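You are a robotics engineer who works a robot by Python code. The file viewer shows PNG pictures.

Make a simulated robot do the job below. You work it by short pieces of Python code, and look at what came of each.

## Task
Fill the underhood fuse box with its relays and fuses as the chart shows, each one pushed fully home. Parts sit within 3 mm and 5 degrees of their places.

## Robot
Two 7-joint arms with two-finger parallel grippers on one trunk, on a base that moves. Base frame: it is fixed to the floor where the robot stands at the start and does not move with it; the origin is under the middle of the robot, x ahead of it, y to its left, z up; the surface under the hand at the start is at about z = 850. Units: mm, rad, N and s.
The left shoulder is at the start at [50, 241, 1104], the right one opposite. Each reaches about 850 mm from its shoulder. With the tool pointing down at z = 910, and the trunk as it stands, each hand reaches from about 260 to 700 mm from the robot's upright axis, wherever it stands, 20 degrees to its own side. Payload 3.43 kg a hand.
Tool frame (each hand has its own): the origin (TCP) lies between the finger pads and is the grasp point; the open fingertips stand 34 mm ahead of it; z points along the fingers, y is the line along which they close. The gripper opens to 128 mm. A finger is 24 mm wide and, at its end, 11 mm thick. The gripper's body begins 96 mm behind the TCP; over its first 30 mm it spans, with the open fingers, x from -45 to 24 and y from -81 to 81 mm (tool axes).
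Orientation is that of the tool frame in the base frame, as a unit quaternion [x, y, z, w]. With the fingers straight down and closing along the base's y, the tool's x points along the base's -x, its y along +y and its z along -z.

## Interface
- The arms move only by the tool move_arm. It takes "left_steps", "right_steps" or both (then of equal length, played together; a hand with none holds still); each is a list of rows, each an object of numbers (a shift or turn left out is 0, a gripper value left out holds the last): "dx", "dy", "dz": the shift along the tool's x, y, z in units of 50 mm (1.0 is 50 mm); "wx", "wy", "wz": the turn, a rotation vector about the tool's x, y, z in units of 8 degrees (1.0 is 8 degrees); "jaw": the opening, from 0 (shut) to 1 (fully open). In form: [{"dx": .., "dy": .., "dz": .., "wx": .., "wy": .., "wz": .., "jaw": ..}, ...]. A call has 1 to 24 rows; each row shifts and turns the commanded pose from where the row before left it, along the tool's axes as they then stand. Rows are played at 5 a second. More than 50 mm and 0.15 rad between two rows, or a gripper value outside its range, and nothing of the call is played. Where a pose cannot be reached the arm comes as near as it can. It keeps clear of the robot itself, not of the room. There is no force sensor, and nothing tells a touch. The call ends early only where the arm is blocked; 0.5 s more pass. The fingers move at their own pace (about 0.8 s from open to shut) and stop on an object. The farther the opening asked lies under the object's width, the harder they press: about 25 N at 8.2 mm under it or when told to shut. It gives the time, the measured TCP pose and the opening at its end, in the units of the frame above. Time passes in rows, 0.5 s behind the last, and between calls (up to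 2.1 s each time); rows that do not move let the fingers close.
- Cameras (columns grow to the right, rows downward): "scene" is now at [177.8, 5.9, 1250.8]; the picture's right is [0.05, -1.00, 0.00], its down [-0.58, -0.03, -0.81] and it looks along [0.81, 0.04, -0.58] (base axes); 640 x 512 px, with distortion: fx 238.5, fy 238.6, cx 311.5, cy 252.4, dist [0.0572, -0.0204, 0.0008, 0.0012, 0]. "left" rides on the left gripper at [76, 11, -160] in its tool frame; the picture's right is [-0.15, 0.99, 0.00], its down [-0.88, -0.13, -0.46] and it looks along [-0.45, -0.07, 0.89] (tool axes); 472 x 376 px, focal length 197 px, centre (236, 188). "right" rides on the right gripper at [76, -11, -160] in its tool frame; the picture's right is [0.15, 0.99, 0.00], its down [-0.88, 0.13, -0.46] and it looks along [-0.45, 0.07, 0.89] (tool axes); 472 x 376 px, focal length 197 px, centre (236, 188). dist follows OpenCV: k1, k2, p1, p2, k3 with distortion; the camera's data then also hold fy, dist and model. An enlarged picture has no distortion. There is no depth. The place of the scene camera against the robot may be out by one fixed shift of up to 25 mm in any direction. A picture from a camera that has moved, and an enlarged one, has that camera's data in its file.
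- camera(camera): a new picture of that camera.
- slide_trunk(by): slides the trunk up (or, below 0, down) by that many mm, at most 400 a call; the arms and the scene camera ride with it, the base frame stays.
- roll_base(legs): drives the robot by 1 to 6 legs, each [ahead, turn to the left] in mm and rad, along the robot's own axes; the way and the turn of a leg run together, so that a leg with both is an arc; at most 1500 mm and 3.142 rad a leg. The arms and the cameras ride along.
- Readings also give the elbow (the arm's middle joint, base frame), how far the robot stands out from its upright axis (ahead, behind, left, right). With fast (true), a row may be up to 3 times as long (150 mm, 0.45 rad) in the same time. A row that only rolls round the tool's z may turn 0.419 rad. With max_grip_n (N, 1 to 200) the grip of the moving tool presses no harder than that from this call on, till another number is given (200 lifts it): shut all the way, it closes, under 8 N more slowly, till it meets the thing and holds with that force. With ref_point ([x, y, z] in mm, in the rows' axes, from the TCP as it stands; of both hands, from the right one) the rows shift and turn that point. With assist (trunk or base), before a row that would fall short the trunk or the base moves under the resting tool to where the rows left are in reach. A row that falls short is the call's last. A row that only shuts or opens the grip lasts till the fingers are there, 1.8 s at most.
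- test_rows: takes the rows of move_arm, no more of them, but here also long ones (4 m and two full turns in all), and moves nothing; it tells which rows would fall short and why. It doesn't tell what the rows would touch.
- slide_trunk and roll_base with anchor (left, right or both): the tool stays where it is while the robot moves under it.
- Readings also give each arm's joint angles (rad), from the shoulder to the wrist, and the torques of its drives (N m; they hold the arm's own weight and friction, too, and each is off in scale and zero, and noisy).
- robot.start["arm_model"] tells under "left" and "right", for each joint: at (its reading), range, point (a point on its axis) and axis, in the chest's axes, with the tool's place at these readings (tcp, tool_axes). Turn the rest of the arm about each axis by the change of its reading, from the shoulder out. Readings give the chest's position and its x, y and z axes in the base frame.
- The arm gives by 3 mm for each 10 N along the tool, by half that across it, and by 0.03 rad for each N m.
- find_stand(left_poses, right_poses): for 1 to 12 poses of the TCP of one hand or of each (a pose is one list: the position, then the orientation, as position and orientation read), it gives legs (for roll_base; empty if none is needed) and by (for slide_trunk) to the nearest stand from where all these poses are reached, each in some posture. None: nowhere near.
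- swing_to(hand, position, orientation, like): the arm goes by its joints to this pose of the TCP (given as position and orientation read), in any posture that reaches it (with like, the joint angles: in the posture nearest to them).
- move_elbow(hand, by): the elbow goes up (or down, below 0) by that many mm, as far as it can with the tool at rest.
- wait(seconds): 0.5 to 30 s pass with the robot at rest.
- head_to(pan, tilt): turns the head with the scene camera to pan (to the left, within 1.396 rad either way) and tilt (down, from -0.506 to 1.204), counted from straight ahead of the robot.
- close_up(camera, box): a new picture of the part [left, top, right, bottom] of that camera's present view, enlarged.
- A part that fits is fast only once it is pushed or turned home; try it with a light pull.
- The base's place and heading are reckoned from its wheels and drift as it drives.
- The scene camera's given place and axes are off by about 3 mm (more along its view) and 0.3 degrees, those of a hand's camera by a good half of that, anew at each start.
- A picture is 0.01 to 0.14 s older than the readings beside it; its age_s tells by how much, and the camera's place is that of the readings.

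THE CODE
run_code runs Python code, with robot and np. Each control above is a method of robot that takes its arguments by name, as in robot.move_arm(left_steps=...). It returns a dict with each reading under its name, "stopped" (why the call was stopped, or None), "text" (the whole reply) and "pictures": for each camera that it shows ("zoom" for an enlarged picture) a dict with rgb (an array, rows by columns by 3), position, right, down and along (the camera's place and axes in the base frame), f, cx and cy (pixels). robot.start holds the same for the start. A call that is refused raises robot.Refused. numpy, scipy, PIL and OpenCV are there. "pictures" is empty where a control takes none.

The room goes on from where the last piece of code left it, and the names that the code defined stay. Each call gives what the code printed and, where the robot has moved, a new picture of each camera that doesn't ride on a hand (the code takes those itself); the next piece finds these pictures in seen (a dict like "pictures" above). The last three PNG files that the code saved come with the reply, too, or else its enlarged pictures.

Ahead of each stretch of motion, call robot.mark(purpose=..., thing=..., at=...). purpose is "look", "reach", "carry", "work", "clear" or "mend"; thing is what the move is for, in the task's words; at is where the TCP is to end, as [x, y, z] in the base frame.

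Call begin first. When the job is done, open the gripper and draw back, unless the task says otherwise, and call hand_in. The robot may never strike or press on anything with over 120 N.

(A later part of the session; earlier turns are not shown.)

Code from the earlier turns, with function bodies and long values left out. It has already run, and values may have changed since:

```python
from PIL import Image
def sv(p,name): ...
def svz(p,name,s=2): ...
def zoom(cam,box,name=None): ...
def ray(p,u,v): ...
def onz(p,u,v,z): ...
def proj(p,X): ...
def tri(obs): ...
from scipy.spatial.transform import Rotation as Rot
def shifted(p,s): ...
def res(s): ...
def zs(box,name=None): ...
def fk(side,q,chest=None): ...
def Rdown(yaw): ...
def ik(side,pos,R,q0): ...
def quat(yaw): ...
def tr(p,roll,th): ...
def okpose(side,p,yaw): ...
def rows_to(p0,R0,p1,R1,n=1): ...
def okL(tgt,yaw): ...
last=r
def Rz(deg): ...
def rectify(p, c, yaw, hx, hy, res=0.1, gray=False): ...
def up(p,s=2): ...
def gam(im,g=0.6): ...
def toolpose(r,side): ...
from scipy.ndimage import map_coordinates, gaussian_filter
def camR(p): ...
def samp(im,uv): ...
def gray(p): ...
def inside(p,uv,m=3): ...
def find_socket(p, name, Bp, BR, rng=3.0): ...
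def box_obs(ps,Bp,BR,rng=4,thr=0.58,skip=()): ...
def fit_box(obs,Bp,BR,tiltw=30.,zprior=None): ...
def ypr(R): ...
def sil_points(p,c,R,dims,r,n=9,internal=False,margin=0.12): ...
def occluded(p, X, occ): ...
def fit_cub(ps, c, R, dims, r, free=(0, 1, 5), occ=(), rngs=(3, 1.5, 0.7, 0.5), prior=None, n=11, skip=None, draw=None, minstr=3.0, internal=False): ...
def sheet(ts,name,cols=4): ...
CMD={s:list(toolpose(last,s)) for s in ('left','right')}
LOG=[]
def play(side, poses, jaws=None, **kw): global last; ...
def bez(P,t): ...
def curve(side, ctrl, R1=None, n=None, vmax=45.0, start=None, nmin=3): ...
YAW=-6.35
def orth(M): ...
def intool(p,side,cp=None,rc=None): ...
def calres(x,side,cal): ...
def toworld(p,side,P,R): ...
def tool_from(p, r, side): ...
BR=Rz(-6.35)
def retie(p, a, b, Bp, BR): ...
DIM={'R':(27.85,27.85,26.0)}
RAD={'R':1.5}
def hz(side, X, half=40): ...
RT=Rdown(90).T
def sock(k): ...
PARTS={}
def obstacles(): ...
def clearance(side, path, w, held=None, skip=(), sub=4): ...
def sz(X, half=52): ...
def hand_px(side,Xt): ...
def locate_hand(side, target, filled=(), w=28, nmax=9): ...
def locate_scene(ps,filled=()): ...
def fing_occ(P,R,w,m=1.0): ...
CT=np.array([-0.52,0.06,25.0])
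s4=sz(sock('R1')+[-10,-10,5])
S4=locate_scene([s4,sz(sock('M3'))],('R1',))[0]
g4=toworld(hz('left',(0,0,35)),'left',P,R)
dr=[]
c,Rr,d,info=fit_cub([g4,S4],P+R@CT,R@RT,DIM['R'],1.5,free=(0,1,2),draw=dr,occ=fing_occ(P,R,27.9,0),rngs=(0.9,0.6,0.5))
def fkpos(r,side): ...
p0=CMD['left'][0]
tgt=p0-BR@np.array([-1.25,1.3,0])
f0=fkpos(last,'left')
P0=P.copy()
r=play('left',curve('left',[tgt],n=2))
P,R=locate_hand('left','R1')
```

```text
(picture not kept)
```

```python
def blank(): Image.fromarray(np.zeros((8,8,3),np.uint8)).save('a.png')
p0=CMD['left'][0];tgt=p0-[0,0,7]
robot.mark(purpose='work',thing='black relay',at=list(map(float,sock('R1')+[0,0,38])))
r=play('left',curve('left',[tgt],n=3))
P,R=locate_hand('left','R1');print(BR.T@(P+R@CT-sock('R1')),'true-cmd',P-tgt)
print(r['left_joint angles'],r['left_joint torques'])
s4=sz(sock('R1')+[-10,-10,5]);Image.fromarray(gam(up(s4,2),0.8)).save('b.png')
```

```text
t=12.6 left cmd [685.03 122.21 972.7 ] meas-cmd [ 0.57 -0.41  2.2 ] rot(deg) [ 0.08 -0.09  0.03] w 26.7 chest [171.5, 1.4, 1105.2] 
 hand: sockets ['F1', 'F2', 'F3', 'F4', 'M1', 'M2', 'M3', 'R3'] rms 0.029 tool [684.84 121.83 975.36] minus reading [-0.76  0.03  0.46] rot [ 0.07 -0.08 -0.09]
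[ 0.03  0.14 20.96] true-cmd [-0.18 -0.38  2.66]
[2.066, 0.394, -1.986, 1.412, -1.087, 1.454, -0.791] [8.74, 0.0, 6.0, -2.91, 0.03, -0.06, 0.09]
at 13 s; pictures: scene, b.png
```

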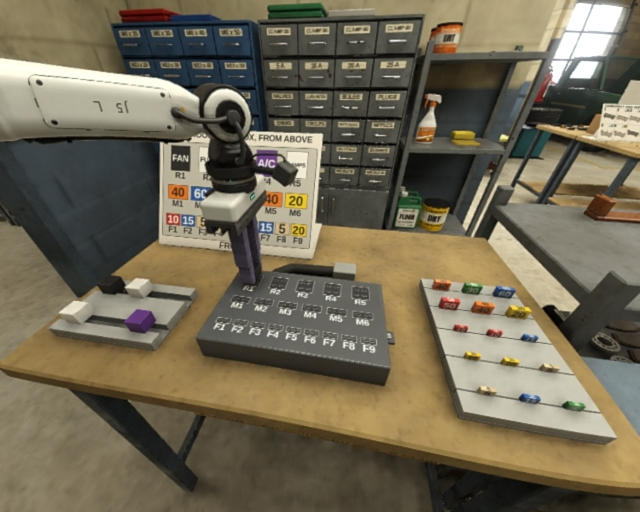

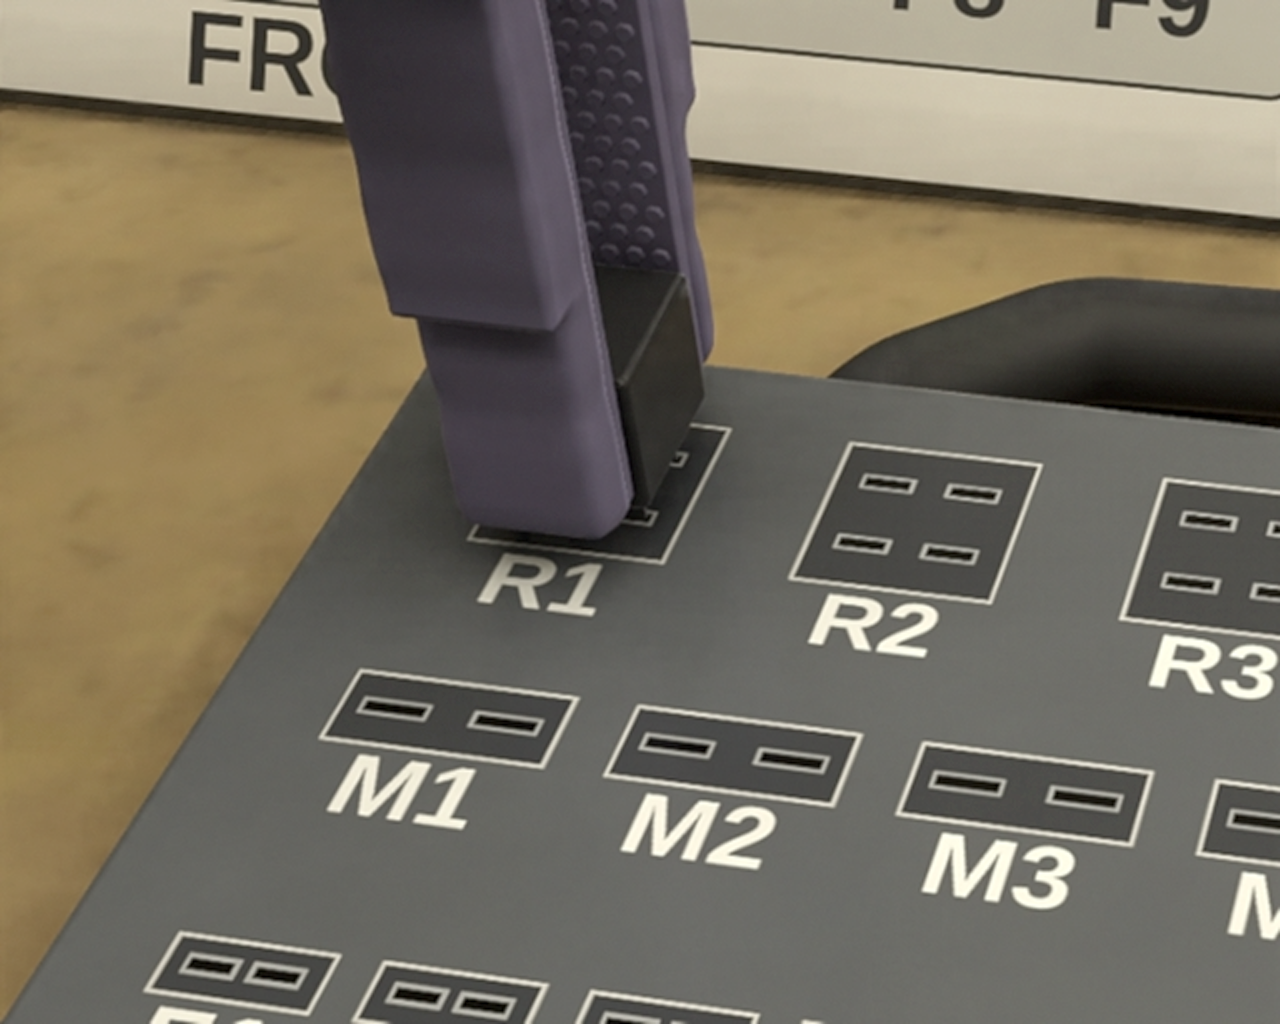

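```python
def report(side,k,filled=(),kind='R'):
    global P,R
    P,R=locate_hand(side,k,filled,w=last[side+'_gripper_width']);print('part(if no slip)',BR.T@(P+R@CT-sock(k)),'true-cmd',P-CMD[side][0],'tq',last[side+'_joint torques'])
p0=CMD['left'][0];tgt=p0-[0,0,11]
r=play('left',curve('left',[tgt],n=4))
report('left','R1')
s4=sz(sock('R1')+[-10,-10,5]);Image.fromarray(gam(up(s4,2),0.8)).save('b.png')
S4=locate_scene([s4,sz(sock('M3'))],('R1',))[0]
g4=toworld(hz('left',(0,0,35)),'left',P,R)
dr=[]
c,Rr,d,info=fit_cub([g4,S4],P+R@CT,R@RT,DIM['R'],1.5,free=(0,1,2),draw=dr,occ=fing_occ(P,R,27.9,0),rngs=(1.5,0.9,0.6,0.5));print(c,info,'in tool',R.T@(c-P),'to socket',BR.T@(c-sock('R1')))
sheet(dr,'a.png')
```

```text
t=13.6 left cmd [685.03 122.21 961.7 ] meas-cmd [-0.43  0.49  9.7 ] rot(deg) [-0.1  -0.4  -0.14] w 26.7 chest [170.7, -0.4, 1104.2] 
 hand: sockets ['F1', 'F2', 'F3', 'F4', 'M1', 'M2', 'M3', 'R2', 'R3'] rms 0.030 tool [684.56 121.76 971.44] minus reading [-0.04 -0.94  0.04] rot [-0.08 -0.38 -0.04]
part(if no slip) [-0.11 -0.01 17.04] true-cmd [-0.47 -0.45  9.74] tq [4.56, 0.28, 1.9, -1.28, -0.33, -0.56, 0.03]
 scene: sockets 15 rms 0.040 [ 0.38  0.11 -0.32] [-6.36 -0.01 -0.  ]
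[684.69 122.19 946.36] {'n': 89, 'inl': 67, 'mad': 0.069} in tool [-0.46  0.09 25.08] to socket [-0.14 -0.07 16.96]
at 14 s; pictures: scene, b.png, a.png
```

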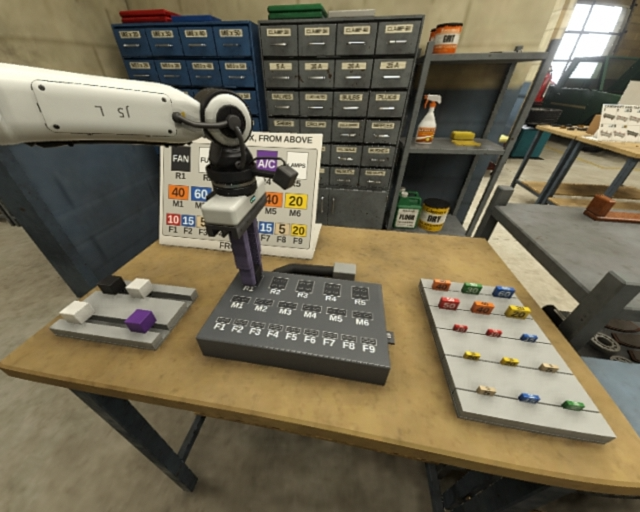

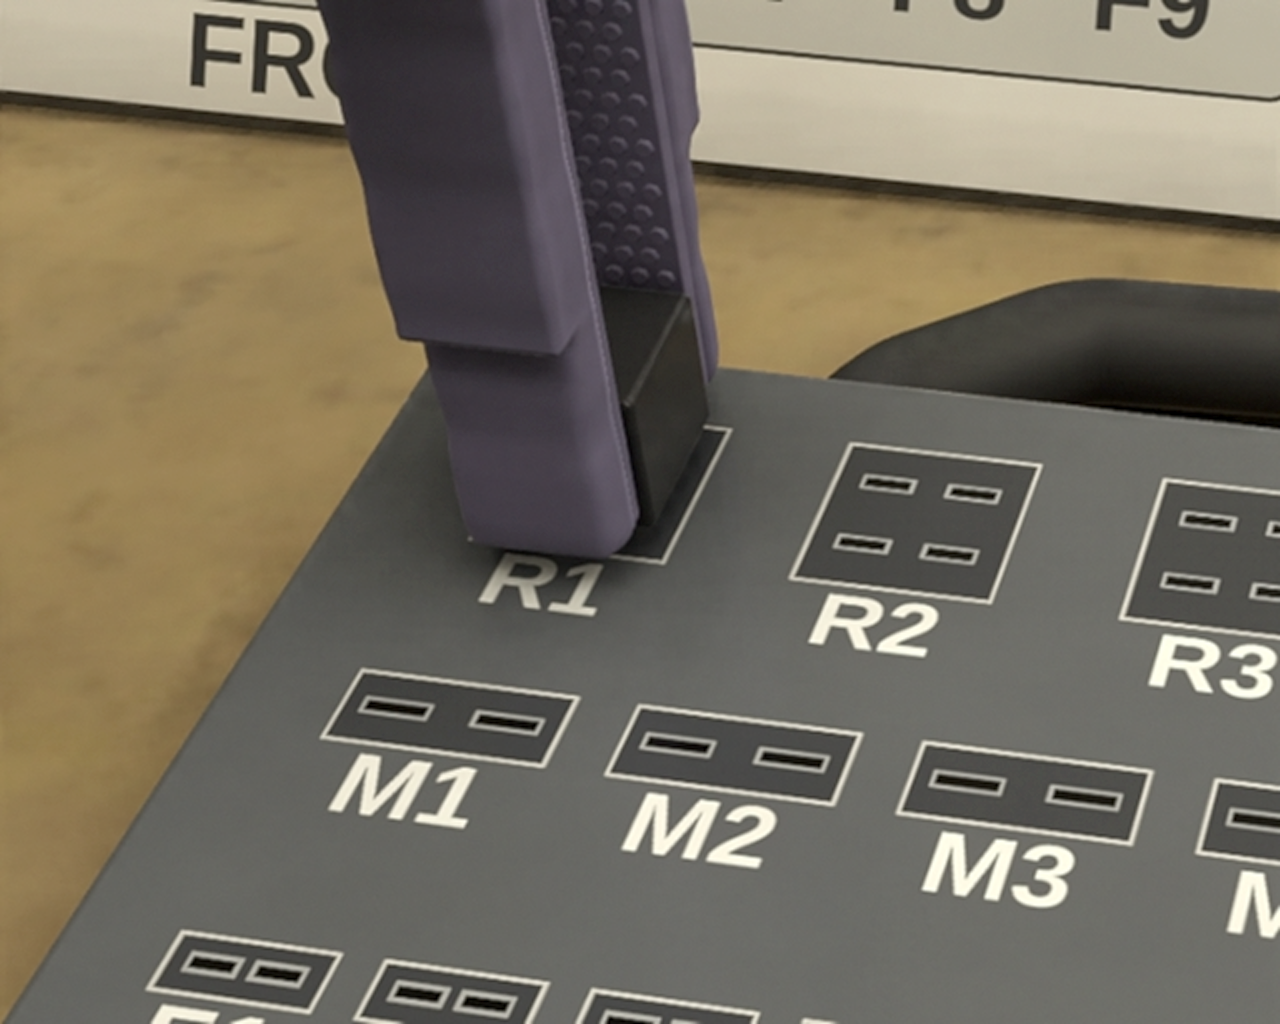

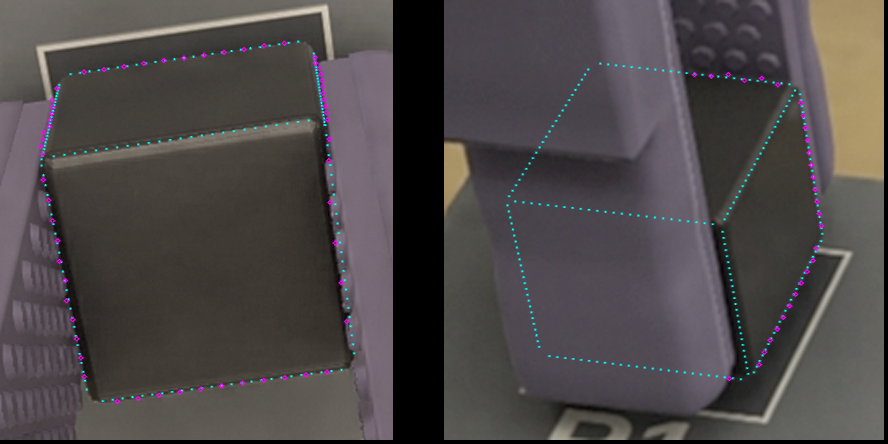

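```python
def jac(side,q):
    q=np.array(q,float);p,R,_=fk(side,q);J=np.zeros((6,7))
    for i in range(7):
        q2=q.copy();q2[i]+=1e-5;p2,R2,_=fk(side,q2);J[:3,i]=(p2-p)/1e-5/1000;J[3:,i]=Rot.from_matrix(R2@R.T).as_rotvec()/1e-5
    return J
def force(side,r,r0):
    J=jac(side,r[side+'_joint angles'])[:3];dt=np.array(r[side+'_joint torques'])-r0[side+'_joint torques']
    return np.linalg.lstsq(J.T,dt,rcond=None)[0]   # force of the hand on the world
rfree=LOG[4][3];print(force('left',LOG[5][3],rfree),force('left',LOG[6][3],rfree))
def inhand(side,k,kind,filled=(),name='a.png',free=(0,1,2)):
    S=locate_scene([sz(sock(k)+[-10,-10,5]),sz(sock('M3')+[-25,0,0])],tuple(filled)+(k,))[0]
    g=toworld(hz(side,(0,0,35)),side,P,R);dr=[]
    c,Rr,d,info=fit_cub([g,S],P+R@CT,R@RT,DIM[kind],RAD[kind],free=free,draw=dr,occ=fing_occ(P,R,DIM[kind][0],0),rngs=(1.5,0.9,0.6,0.5));print(info,'in tool',R.T@(c-P),'to socket',BR.T@(c-sock(k)),ypr(Rr))
    sheet(dr,name);return c
p0=CMD['left'][0];tgt=p0-[0,0,12]
r=play('left',curve('left',[tgt],n=4));print('F',force('left',r,rfree))
report('left','R1');c=inhand('left','R1','R')
```

```text
[ 0.06  1.01 -4.37] [  0.81   3.01 -14.74]
t=14.5 left cmd [685.03 122.21 949.7 ] meas-cmd [ 0.27 -0.81 16.7 ] rot(deg) [-0.03 -0.49  0.03] w 27.0 chest [169.9, -0.9, 1105.1] 
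F [  2.96   1.5  -27.33]
 hand: sockets ['F1', 'F2', 'F3', 'F4', 'M1', 'M2', 'M3', 'R3'] rms 0.040 tool [684.63 121.58 967.08] minus reading [-0.67  0.18  0.68] rot [-0.02 -0.47  0.01]
part(if no slip) [ 0.01 -0.14 12.68] true-cmd [-0.4  -0.63 17.38] tq [-0.27, -1.32, -2.26, -0.05, -0.02, -1.49, 0.09]
 scene: sockets 14 rms 0.023 [ 0.06  0.01 -0.09] [-6.36 -0.01  0.  ]
{'n': 91, 'inl': 77, 'mad': 0.083} in tool [-0.67 -0.19 25.27] to socket [ 0.26  0.01 12.41] [-6.34 -0.47  0.04]
at 15 s; pictures: scene, a.png
```

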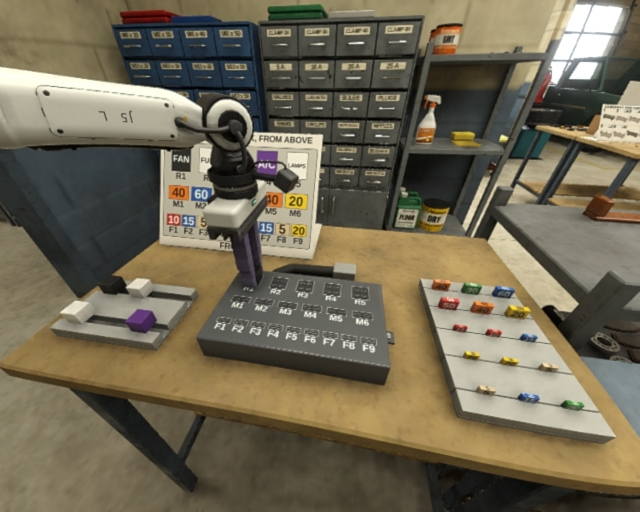

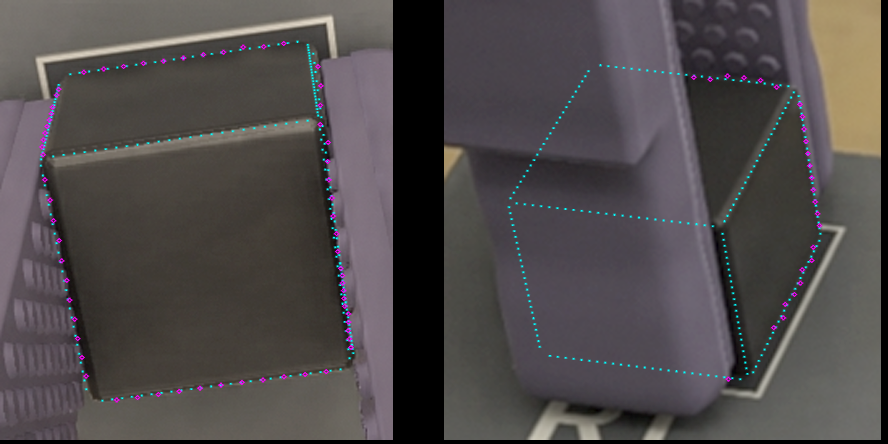

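```python
p0=CMD['left'][0];tgt=p0-[0,0,3]
r=play('left',curve('left',[tgt],n=2));print('F',force('left',r,rfree))
report('left','R1')
zh=P[2];tgt=np.r_[p0[:2],zh+4.0]
r=play('left',curve('left',[tgt],n=4));print('F',force('left',r,rfree))
report('left','R1');c=inhand('left','R1','R')
```

```text
t=15.2 left cmd [685.03 122.21 946.7 ] meas-cmd [-0.13 -1.91 18.4 ] rot(deg) [-0.03 -0.49  0.03] w 27.0 chest [169.8, -0.9, 1104.9] 
F [  1.76   1.65 -26.66]
 hand: sockets ['F1', 'F2', 'F3', 'F4', 'M1', 'M2', 'M3', 'R2', 'R3'] rms 0.021 tool [684.64 121.2  964.12] minus reading [-0.26  0.9  -0.98] rot [-0.03 -0.48  0.04]
part(if no slip) [ 0.07 -0.53  9.72] true-cmd [-0.39 -1.01 17.42] tq [0.13, -1.81, -2.5, 0.09, 0.05, -1.12, 0.05]
t=16.3 left cmd [685.03 122.21 968.12] meas-cmd [-0.03 -1.91 -3.02] rot(deg) [-0.16  0.01 -0.14] w 27.2 chest [174.0, -0.1, 1104.6] 
F [-3.85  2.23  9.7 ]
 hand: sockets ['F1', 'F2', 'F3', 'F4', 'M1', 'M2', 'M3', 'R2', 'R3'] rms 0.024 tool [684.86 121.3  963.96] minus reading [-0.14  1.   -1.14] rot [-0.14 -0.   -0.02]
part(if no slip) [ 0.08 -0.47  9.56] true-cmd [-0.17 -0.91 -4.16] tq [13.37, 1.8, 11.38, -4.16, 0.16, 1.44, 0.0]
 scene: sockets 13 rms 0.022 [ 0.15  0.01 -0.07] [-6.35 -0.01 -0.  ]
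{'n': 66, 'inl': 59, 'mad': 0.078} in tool [-0.96 -0.27 25.38] to socket [ 0.41 -0.04  9.17] [-6.37 -0.02 -0.14]
at 16 s; pictures: scene, a.png
```

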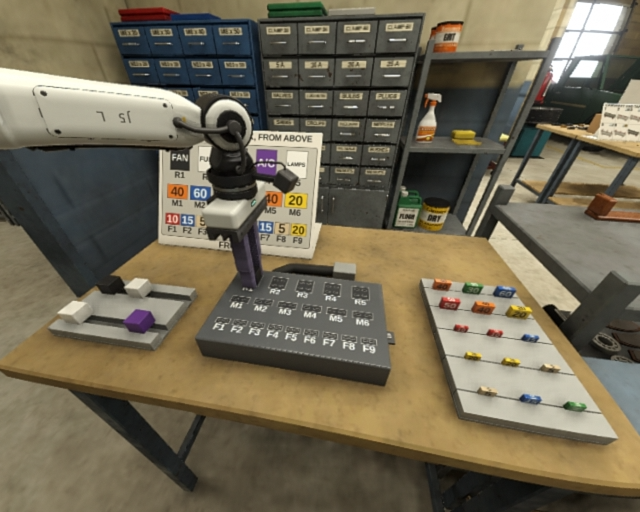

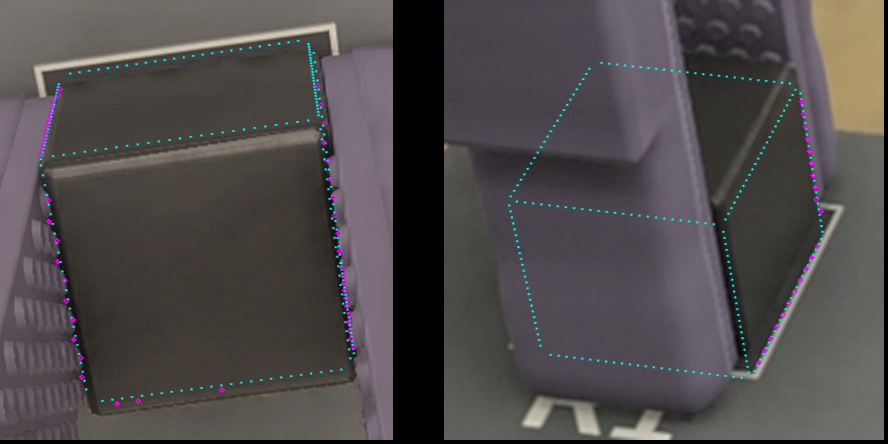

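```python
CT=np.array([-0.8,0.06,21.8]);c=inhand('left','R1','R',name='a.png',free=(0,1,2))
s5=sz(sock('R1')+[0,0,10],30);Image.fromarray(gam(up(s5,2),0.6)).save('b.png')
g5=hz('left',(8,0,30),25);Image.fromarray(gam(up(g5,2),0.6)).save('c.png')
```

```text
scene: sockets 13 rms 0.022 [ 0.15  0.01 -0.07] [-6.35 -0.01 -0.  ]
{'n': 71, 'inl': 66, 'mad': 0.051} in tool [-0.68  0.39 21.46] to socket [-0.25 -0.31 13.1 ] [-6.37 -0.02 -0.14]
at 16 s; pictures: a.png, b.png, c.png
```

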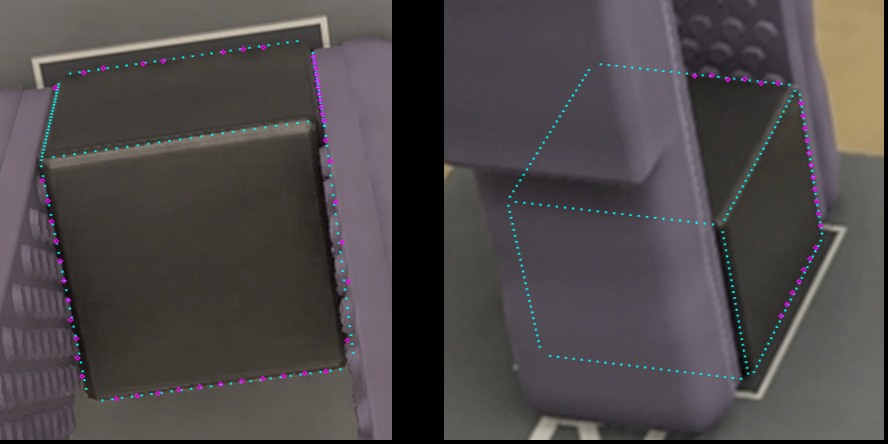

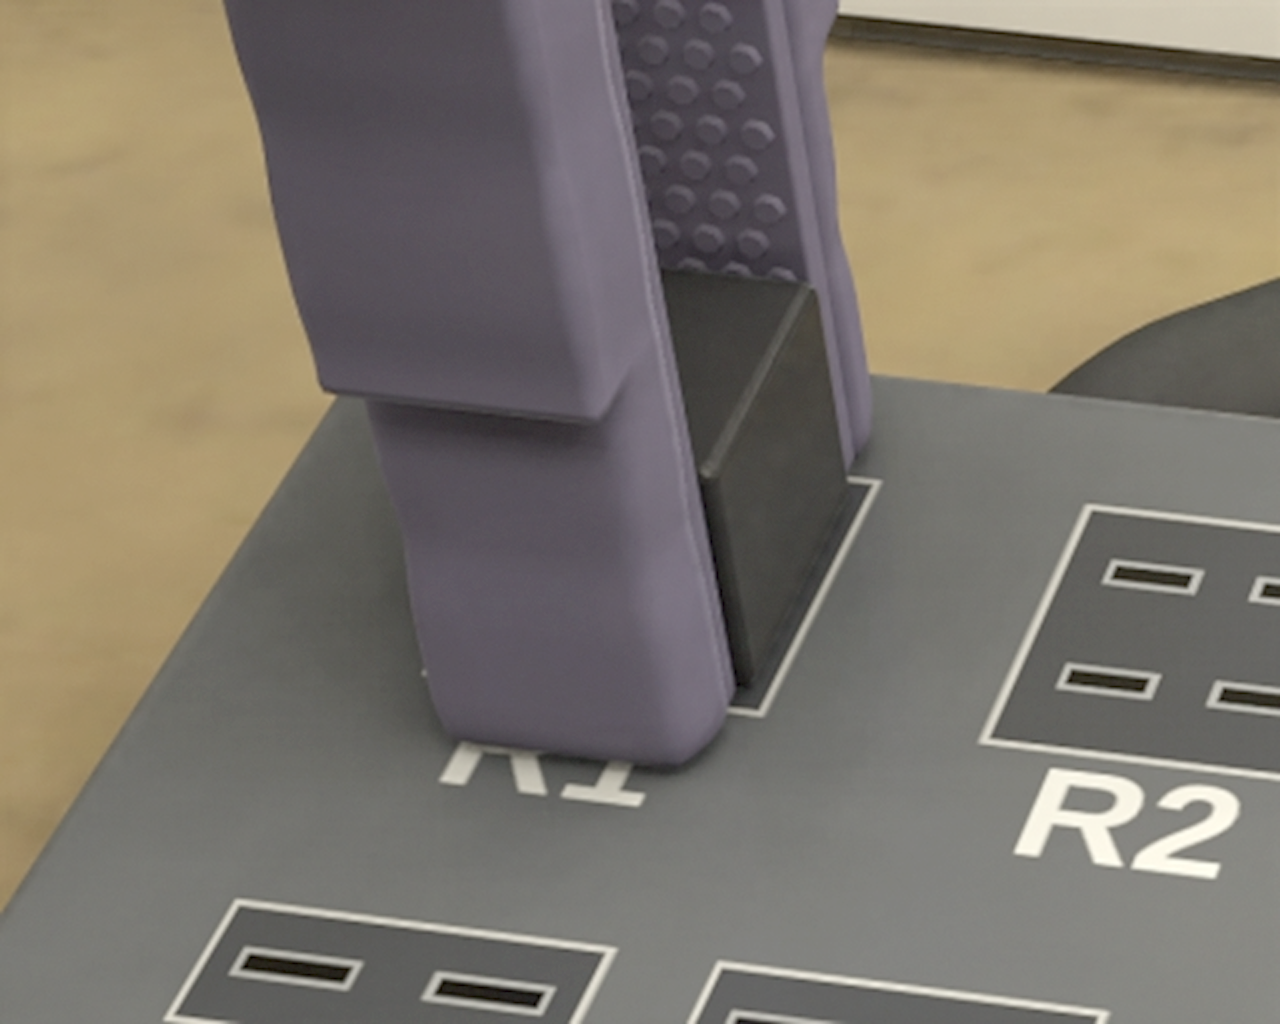

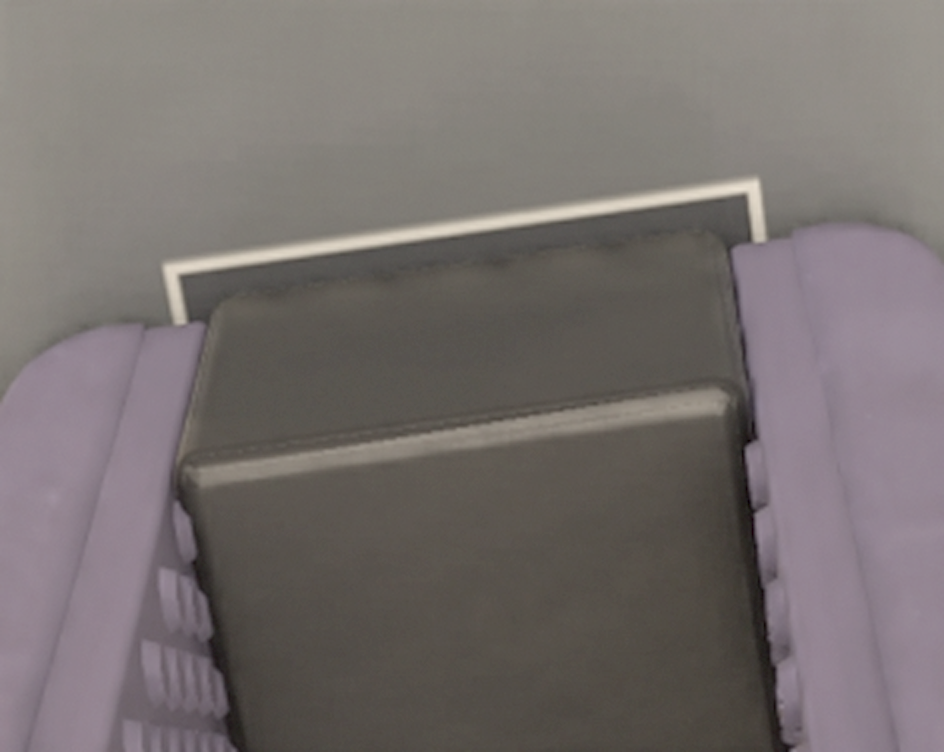

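```python
p0=CMD['left'][0];tgt=np.r_[p0[:2]+[0.3,0.6],994.0]
robot.mark(purpose='work',thing='black relay',at=list(map(float,sock('R1')+[0,0,60])))
path=[tuple(CMD['left'])]+curve('left',[tgt],n=3)
r=play('left',path+[path[-1]],[36,None,None,None,0]);rfree=r
s6=sz(sock('R1')+[0,0,10]);Image.fromarray(gam(up(s6,2),0.6)).save('b.png')
def seated(k,kind,filled,name='a.png',occ=(),extra=()):
    S=locate_scene([sz(sock(k)+[0,0,5]),sz(sock('M3')+[-25,0,0])],tuple(filled)+(k,))[0];dr=[]
    c,Rr,d,info=fit_cub([S]+list(extra),sock(k)+[0,0,DIM[kind][2]/2],BR,DIM[kind],RAD[kind],free=(1,2),draw=dr,occ=occ,rngs=(1.5,0.9,0.6,0.5),n=21);print(k,info,'to socket',BR.T@(c-sock(k))-[0,0,DIM[kind][2]/2]);sheet(dr,name);return S
P,R=locate_hand('left','R1',w=0)
S6=seated('R1','R',(),occ=fing_occ(P,R,0,1))
```

```text
t=18.6 left cmd [685.33 122.81 994.  ] meas-cmd [-0.53  0.39 -0.4 ] rot(deg) [-0.25 -0.07 -0.14] w 0.2 chest [171.5, 0.2, 1104.8] 
 hand: sockets ['F1', 'F2', 'F3', 'F4', 'M1', 'M2', 'M3', 'R2', 'R3'] rms 0.027 tool [684.25 122.77 993.71] minus reading [-0.55 -0.43  0.11] rot [-0.23 -0.07 -0.03]
 scene: sockets 13 rms 0.015 [ 0.08 -0.02 -0.08] [-6.35 -0.   -0.  ]
R1 {'n': 75, 'inl': 69, 'mad': 0.064} to socket [ 0.   -0.17  0.29]
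at 19 s; pictures: scene, b.png, a.png
```

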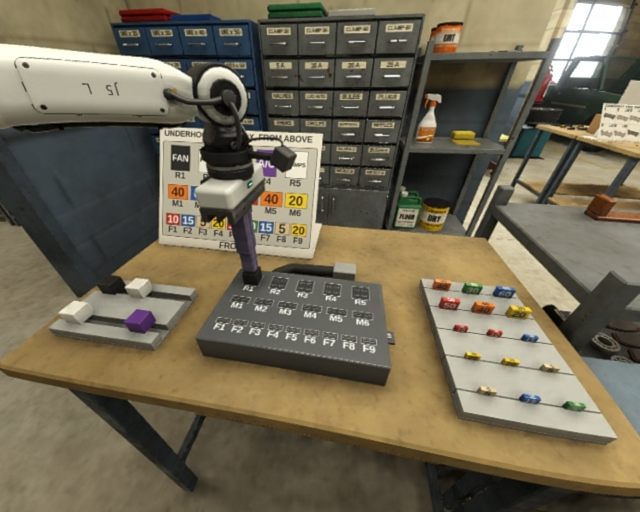

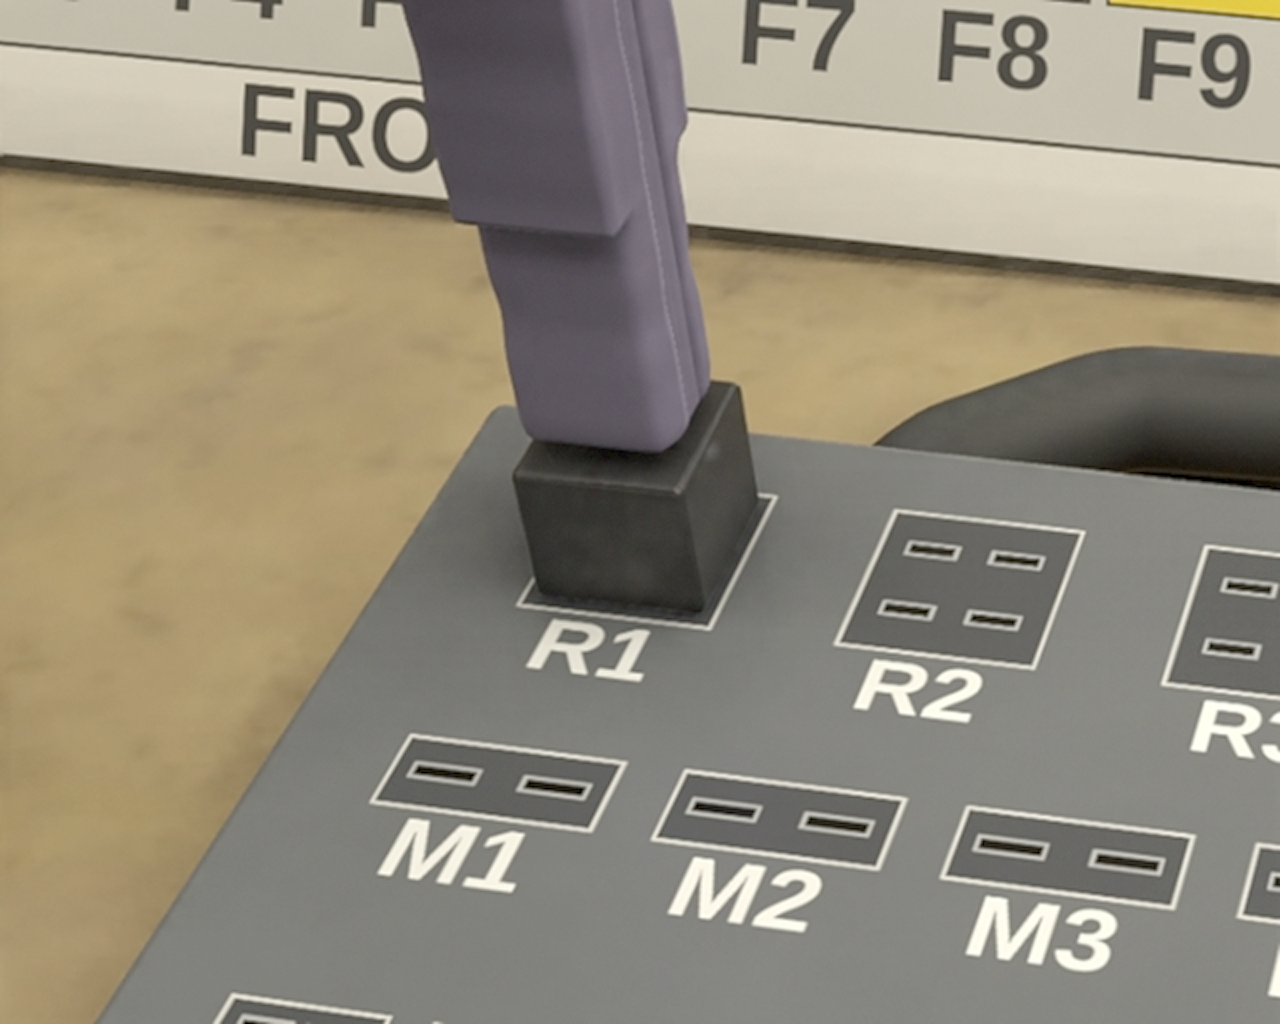

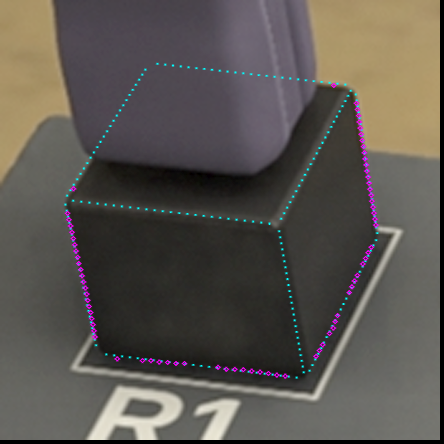

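```python
p0=CMD['left'][0];tgt=np.r_[p0[:2],964.5]
r=play('left',curve('left',[tgt],n=6));print('F',force('left',r,rfree))
P,R=locate_hand('left','R1',w=0)
S7=seated('R1','R',(),occ=fing_occ(P,R,0,1))
A=[rectify(S,sock('R1')+[0,0,0],YAW,45,30,0.1) for S in (S6,S7)]
Image.fromarray(gam(np.hstack(A),0.6)).save('b.png')
```

```text
t=20.0 left cmd [685.33 122.81 964.5 ] meas-cmd [-0.43 -0.71 25.2 ] rot(deg) [-0.12 -0.72 -0.14] w 0.2 chest [169.2, 0.2, 1104.0] 
F [  3.7    2.59 -38.94]
 hand: sockets ['F1', 'F2', 'F3', 'F4', 'M1', 'M2', 'M3', 'R2', 'R3'] rms 0.028 tool [684.44 122.54 989.67] minus reading [-0.46  0.44 -0.03] rot [-0.11 -0.73 -0.02]
 scene: sockets 13 rms 0.015 [-0.01  0.03 -0.17] [-6.35 -0.   -0.  ]
R1 {'n': 78, 'inl': 75, 'mad': 0.058} to socket [ 0.   -0.21  0.08]
at 20 s; pictures: scene, a.png, b.png
```

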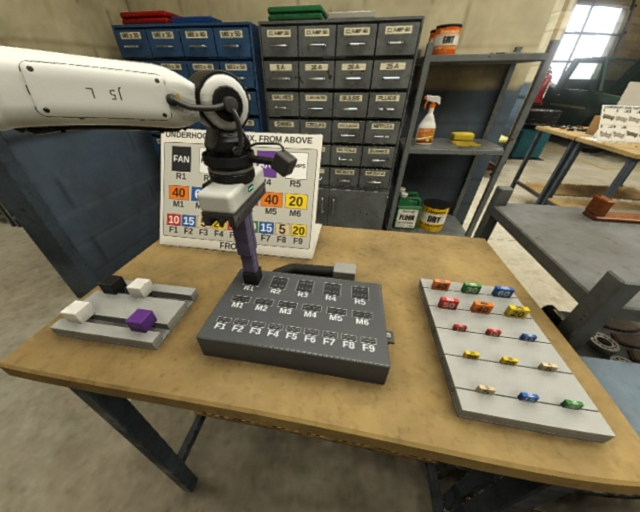

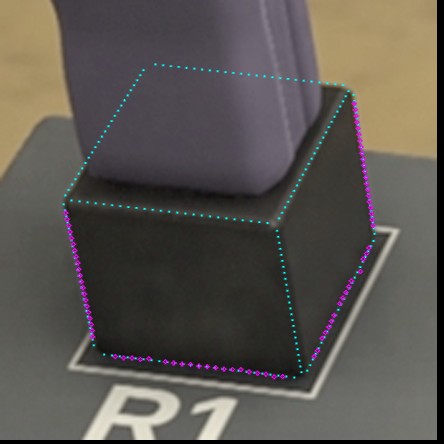

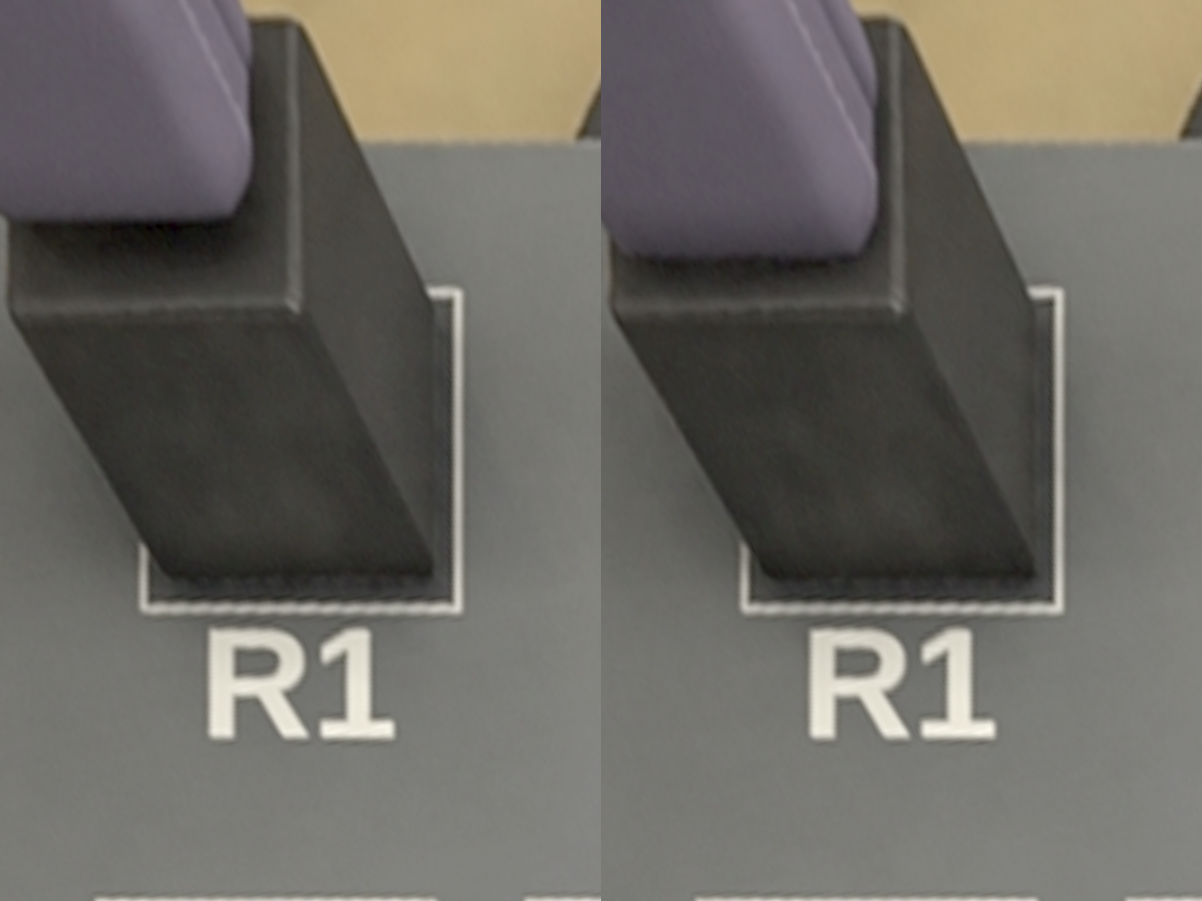

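```python
def flow(side,ctrl,R1=None,vmax=45.,up=(7,20,34),down=(32,18,9,4,1.5),start=None):
    # Bezier with a brisk start and a gentle arrival
    p0,R0=start if start else CMD[side]
    if R1 is None:R1=R0
    pts=np.array([bez([p0]+list(ctrl),t) for t in np.linspace(0,1,600)]);s=np.r_[0,np.cumsum(np.linalg.norm(np.diff(pts,axis=0),axis=1))]
    rv=Rot.from_matrix(R0.T@R1).as_rotvec();m=max(0,int(np.ceil((s[-1]-sum(up)-sum(down))/vmax)))
    v=np.array(list(up)+[vmax]*m+list(down));u=np.cumsum(v)/v.sum()
    return [(np.array([np.interp(a*s[-1],s,pts[:,k]) for k in range(3)]),R0@Rot.from_rotvec(rv*min(1,a/0.9)).as_matrix()) for a in u]
PARTS['R1']=(sock('R1')+[0,0,13],'R');FILLED=['R1']
ERR={'tray':np.array([-0.9,0.1,0.5]),'box':np.array([-0.25,-0.5,-0.3])}
def to_part(side,name,hover,wopen,h0,thing,pre=(),jaw_at=0,h1=45):
    c=PARTS[name][0];p0=pre[-1][0] if pre else CMD[side][0];tgt=np.r_[c[:2],hover]-ERR['tray']
    path=list(pre)+flow(side,[p0+[0,0,h0*0.7],p0+[0,0,h0],p0+[0,0,h0],tgt+[0,0,h1],tgt+[0,0,h1*0.7],tgt],start=pre[-1] if pre else None)
    return path,tgt
path,tgt=to_part('left','w2',973,42,85,'white relay')
print(len(path),clearance('left',path,42,skip=('R1',)));print(np.array([p for p,_ in path]))
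robot.mark(purpose='reach',thing='white relay',at=list(map(float,np.r_[PARTS['w2'][0][:2],941])))
r=play('left',path,[None]*3+[42]+[None]*(len(path)-4))
S8=seated('R1','R',(),name='b.png')
def see_part(side,name,name_png='a.png'):
    c0,kind=PARTS[name];P,R=toolpose(last,side);h=hz(side,R.T@(c0-P));P,R=tool_from(h,last,side);R=CMD[side][1]
    P[2]=0.5*(P[2]+CMD[side][0][2]+ERR['tray'][2])
    H=toworld(h,side,P,R);dr=[]
    c,Rr,d,info=fit_cub([H],c0,Rz(YAW),DIM[kind],RAD[kind],free=(0,1,5),draw=dr,occ=fing_occ(P,R,last[side+'_gripper_width'],1))
    print(name,c,ypr(Rr),info,'tool',P,'part-tool',c-P);sheet(dr,name_png);return c,P,Rr
c,P,Rr=see_part('left','w2')
```

```text
12 {'box': 2.8, 'w2': 13.4}
[[ 685.33  122.81  971.34]
 [ 685.32  122.95  990.87]
 [ 684.79  129.98 1022.75]
 [ 681.71  170.73 1034.53]
 [ 678.43  214.36 1030.8 ]
 [ 675.17  257.48 1023.04]
 [ 671.98  299.8  1011.72]
 [ 669.84  328.2   999.05]
 [ 668.95  340.01  986.41]
 [ 668.81  341.86  977.87]
 [ 668.81  341.96  973.96]
 [ 668.81  341.96  972.5 ]]
t=22.7 left cmd [668.81 341.96 972.5 ] meas-cmd [0.89 0.64 0.5 ] rot(deg) [-0.09 -0.08  0.03] w 42.3 chest [171.9, 0.2, 1105.1] 
 scene: sockets 13 rms 0.016 [ 0.08 -0.02 -0.11] [-6.35 -0.   -0.  ]
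R1 {'n': 123, 'inl': 110, 'mad': 0.061} to socket [ 0.   -0.21 -0.18]
w2 [666.86 341.21 913.6 ] [-6.67  0.    0.  ] {'n': 66, 'inl': 66, 'mad': 0.06} tool [668.94 342.03 972.71] part-tool [ -2.09  -0.81 -59.11]
at 23 s; pictures: scene, b.png, a.png
```

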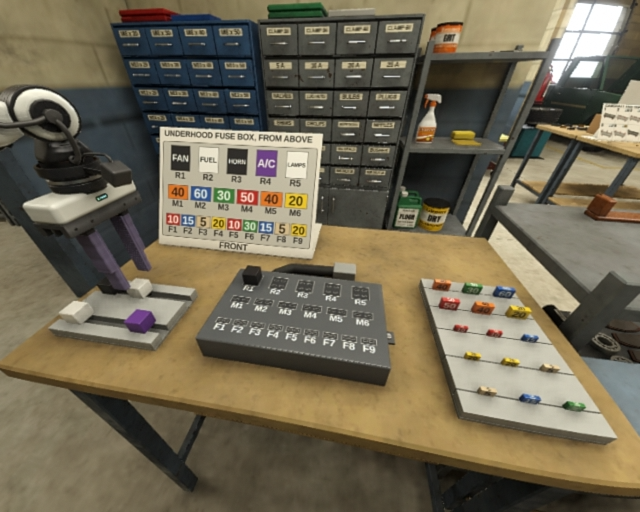

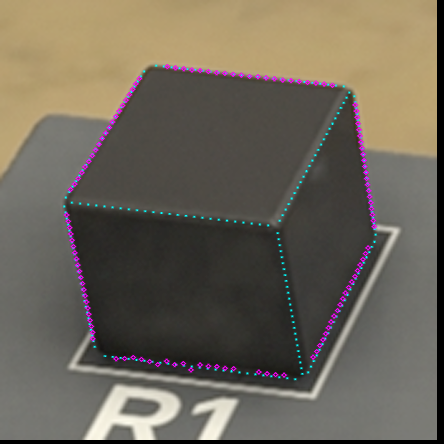

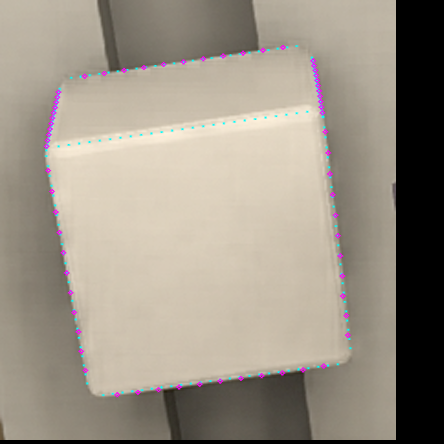

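```python
def edge_shift(Sa,Sb,k,dx=-14,dz=26):
    o=[]
    for S in (Sa,Sb):
        g=rectify(S,sock(k)+BR@[dx+0.5,0,dz-0.5],YAW,5,9,0.02,gray=True).mean(1);o.append(np.gradient(gaussian_filter(g,12)))
    c=np.correlate(o[0]-o[0].mean(),o[1]-o[1].mean(),'full');return (c.argmax()-len(o[0])+1)*0.02
print('top edge shift before/after press',edge_shift(S6,S8,'R1'),edge_shift(S7,S8,'R1'))
def grasp(side,name,c,P,zcmd,thing,n=4):
    p0=CMD[side][0];tgt=np.r_[p0[:2]+c[:2]-P[:2],zcmd]
    path=curve(side,[np.r_[tgt[:2],p0[2]-5],np.r_[tgt[:2],p0[2]-12],tgt],n=n)
    robot.mark(purpose='reach',thing=thing,at=list(map(float,tgt)))
    r=play(side,path+[path[-1]]*2,[None]*(len(path)+1)+[0]);PARTS.pop(name);return r
def carry(side,k,hover,thing,held,h0=90,h1=45,go=True):
    p0=CMD[side][0];tgt=np.r_[(sock(k)-CMD[side][1]@np.r_[CT[:2],0])[:2],hover]-ERR['box']
    path=flow(side,[p0+[0,0,h0*0.7],p0+[0,0,h0],p0+[0,0,h0],tgt+[0,0,h1],tgt+[0,0,h1*0.7],tgt])
    cl=clearance(side,path,2*held[1],held);print(len(path),cl)
    assert all(v>7 for n,v in cl.items() if n!='box') and cl.get('box',9)>1.5
    if not go: return path
    robot.mark(purpose='carry',thing=thing,at=list(map(float,sock(k)+[0,0,CT[2]+DIM[k[0]][2]/2])))
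    return play(side,path)
r=grasp('left','w2',c,P,941.7,'white relay')
g1=hz('left',(0,0,27));dr=[]
c,Rr,d,info=fit_cub([intool(g1,'left')],(0,0,27.5),RT,DIM['R'],1.5,free=(0,1,2),draw=dr,occ=fing_occ(np.zeros(3),np.eye(3),28,0),prior=[.01,.01,.3]);print(c,info)
assert 25<r['left_gripper_width']<29
CT=np.array([c[0],0.06,27.5])
r=carry('left','R2',929.4+27.5+13+11+5,'white relay',(14,14,51.5),h0=95,h1=60)
def measure(side,k,free=(1,2),png='a.png'):
    global P,R,CT,rfree
    P,R=locate_hand(side,k,FILLED,w=last[side+'_gripper_width']);kind=k[0];rfree=last
    S=locate_scene([sz(sock(k)+[-10,-10,5]),sz(sock('M3')+[-25,0,0])],tuple(FILLED)+(k,))[0]
    g=toworld(hz(side,(0,0,35)),side,P,R);dr=[]
    c,Rr,d,info=fit_cub([g,S],P+R@CT,R@RTS[side],DIM[kind],RAD[kind],free=free,draw=dr,occ=fing_occ(P,R,DIM[kind][0],0),rngs=(1.2,0.9,0.6,0.5))
    CT=R.T@(c-P);e=BR.T@(c-sock(k))-[0,0,DIM[kind][2]/2]
    print(info,'in tool',CT,'to seat',e,ypr(Rr),'true-cmd',P-CMD[side][0]);sheet(dr,png);return e
RTS={'left':Rdown(90).T,'right':Rdown(-90).T}
e=measure('left','R2')
```

```text
top edge shift before/after press -0.04 0.24
t=24.9 left cmd [666.72 341.15 941.7 ] meas-cmd [-0.02 -0.15 -1.4 ] rot(deg) [-0.09 -0.08  0.03] w 27.0 chest [171.9, 0.2, 1105.1] 
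[-0.88 -0.21 27.69] {'n': 60, 'inl': 43, 'mad': 0.071}
14 {'box': 5.3, 'R1': 12.4}
t=28.1 left cmd [679.29  70.17 986.2 ] meas-cmd [ 0.51 -0.77 -0.4 ] rot(deg) [-0.09 -0.08  0.03] w 27.0 chest [172.6, 0.3, 1102.5] 
 hand: sockets ['F2', 'F3', 'F4', 'F5', 'M2', 'M3', 'M4', 'R3', 'R4'] rms 0.034 tool [678.8   70.59 985.92] minus reading [-1.    1.19  0.12] rot [-0.01 -0.05 -0.05]
 scene: sockets 13 rms 0.016 [ 0.1   0.01 -0.12] [-6.33 -0.   -0.  ]
{'n': 88, 'inl': 63, 'mad': 0.082} in tool [-0.4   0.06 27.12] to seat [-0.32  0.39 16.4 ] [-6.4  -0.06 -0.01] true-cmd [-0.5   0.41 -0.28]
at 28 s; pictures: scene, a.png
```

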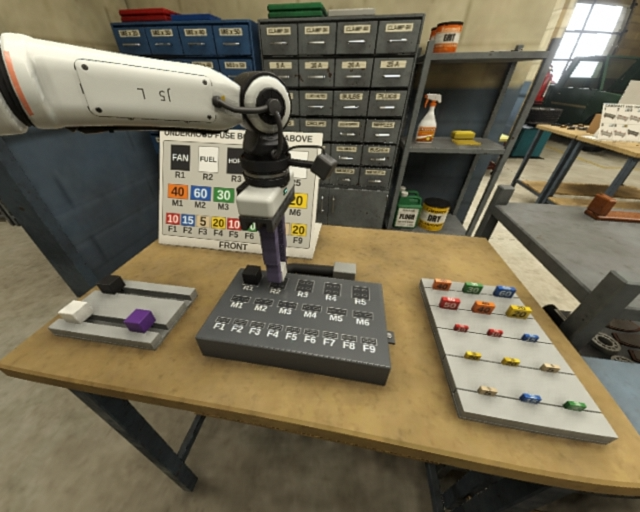

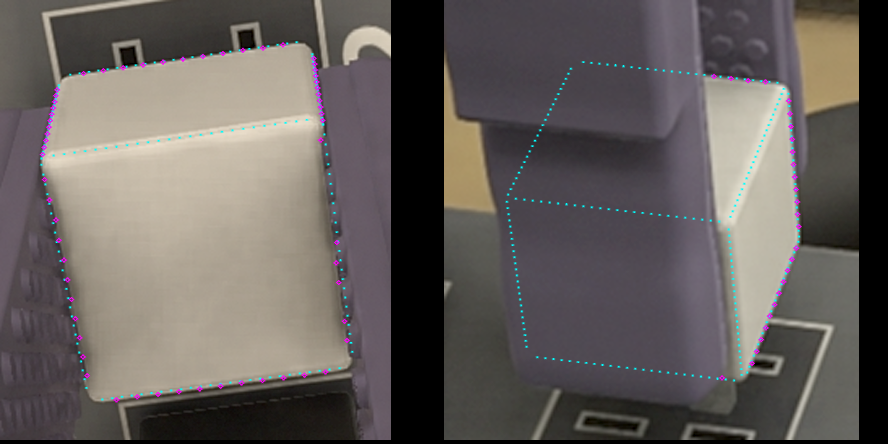

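```python
def enter(side,k,e,thing,zleft,n=4):
    # lower until zleft mm are left to the seat (commanded), correcting on the way
    p0=CMD[side][0];tgt=p0-BR@np.array([e[0],e[1],e[2]-zleft]);h=e[2]-zleft
    path=curve(side,[np.r_[tgt[:2],p0[2]-0.2*h],np.r_[tgt[:2],p0[2]-0.3*h],tgt],n=n)
    robot.mark(purpose='work',thing=thing,at=list(map(float,sock(k)+[0,0,CT[2]+DIM[k[0]][2]/2])))
    r=play(side,path);return state(side,k)
def state(side,k):
    global P,R
    P,R=locate_hand(side,k,FILLED,w=last[side+'_gripper_width']);e=BR.T@(P+R@CT-sock(k))-[0,0,DIM[k[0]][2]/2]
    print('  to seat (no slip)',e,'true-cmd',P-CMD[side][0],'F',force(side,last,rfree));return e
def press(side,k,dz,n=6):
    p0=CMD[side][0];r=play(side,curve(side,[p0-[0,0,dz]],n=n));return state(side,k)
def pull(side,k,up=3.5,n=4):
    p0=CMD[side][0];z0=P[2];r=play(side,curve(side,[np.r_[p0[:2],z0+up]],n=n));e=state(side,k);print('  rise in the pull %.2f'%(P[2]-z0));return P[2]-z0
e=enter('left','R2',e,'white relay',6.5)
assert e[2]<9.5
e=press('left','R2',6.5+18.5)
assert e[2]<0.3
rise=pull('left','R2');blank()
```

```text
t=29.1 left cmd [679.57  69.75 976.3 ] meas-cmd [ 0.63 -1.05  2.7 ] rot(deg) [ 0.08 -0.09  0.03] w 27.0 chest [172.3, 0.2, 1102.6] 
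 hand: sockets ['F2', 'F3', 'F4', 'F5', 'M2', 'M3', 'M4', 'R3', 'R4'] rms 0.024 tool [679.03  69.74 978.67] minus reading [-1.17  1.04 -0.33] rot [ 0.1  -0.09 -0.01]
  to seat (no slip) [ 0.02 -0.36  9.15] true-cmd [-0.54 -0.    2.37] F [ 1.38  0.89 -3.53]
t=30.6 left cmd [679.57  69.75 951.3 ] meas-cmd [-0.97 -0.35 16.5 ] rot(deg) [-0.2  -0.64  0.19] w 27.3 chest [168.9, -0.1, 1103.5] 
 hand: sockets ['F2', 'F3', 'F4', 'F5', 'M2', 'M3', 'M4', 'R3', 'R4'] rms 0.036 tool [678.77  69.66 968.35] minus reading [0.17 0.26 0.55] rot [-0.14 -0.62  0.09]
  to seat (no slip) [ 0.03 -0.56 -1.17] true-cmd [-0.8  -0.09 17.05] F [  2.98   1.58 -26.96]
t=31.6 left cmd [679.57  69.75 971.85] meas-cmd [-0.57 -0.45 -4.05] rot(deg) [-0.08  0.09  0.19] w 27.2 chest [172.8, 0.9, 1103.1] 
 hand: sockets ['F2', 'F3', 'F4', 'F5', 'M2', 'M3', 'M4', 'R3', 'R4'] rms 0.030 tool [679.24  69.57 967.94] minus reading [0.24 0.27 0.14] rot [-0.05  0.07  0.  ]
  to seat (no slip) [ 0.18 -0.6  -1.58] true-cmd [-0.33 -0.18 -3.91] F [ 0.76 -2.27  7.96]
  rise in the pull -0.41
at 32 s; pictures: scene, a.png
```

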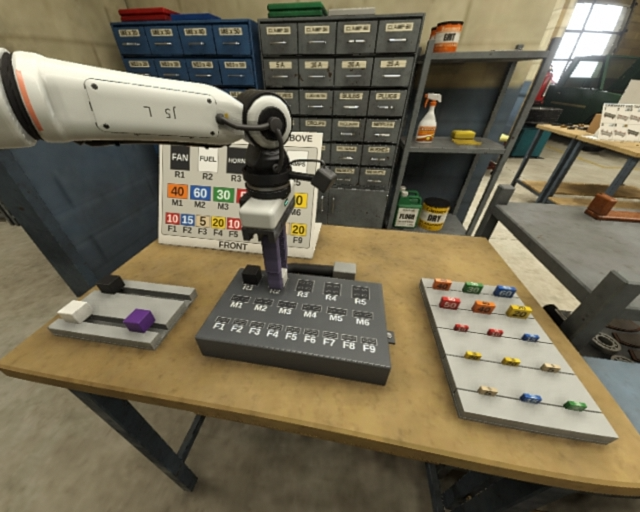

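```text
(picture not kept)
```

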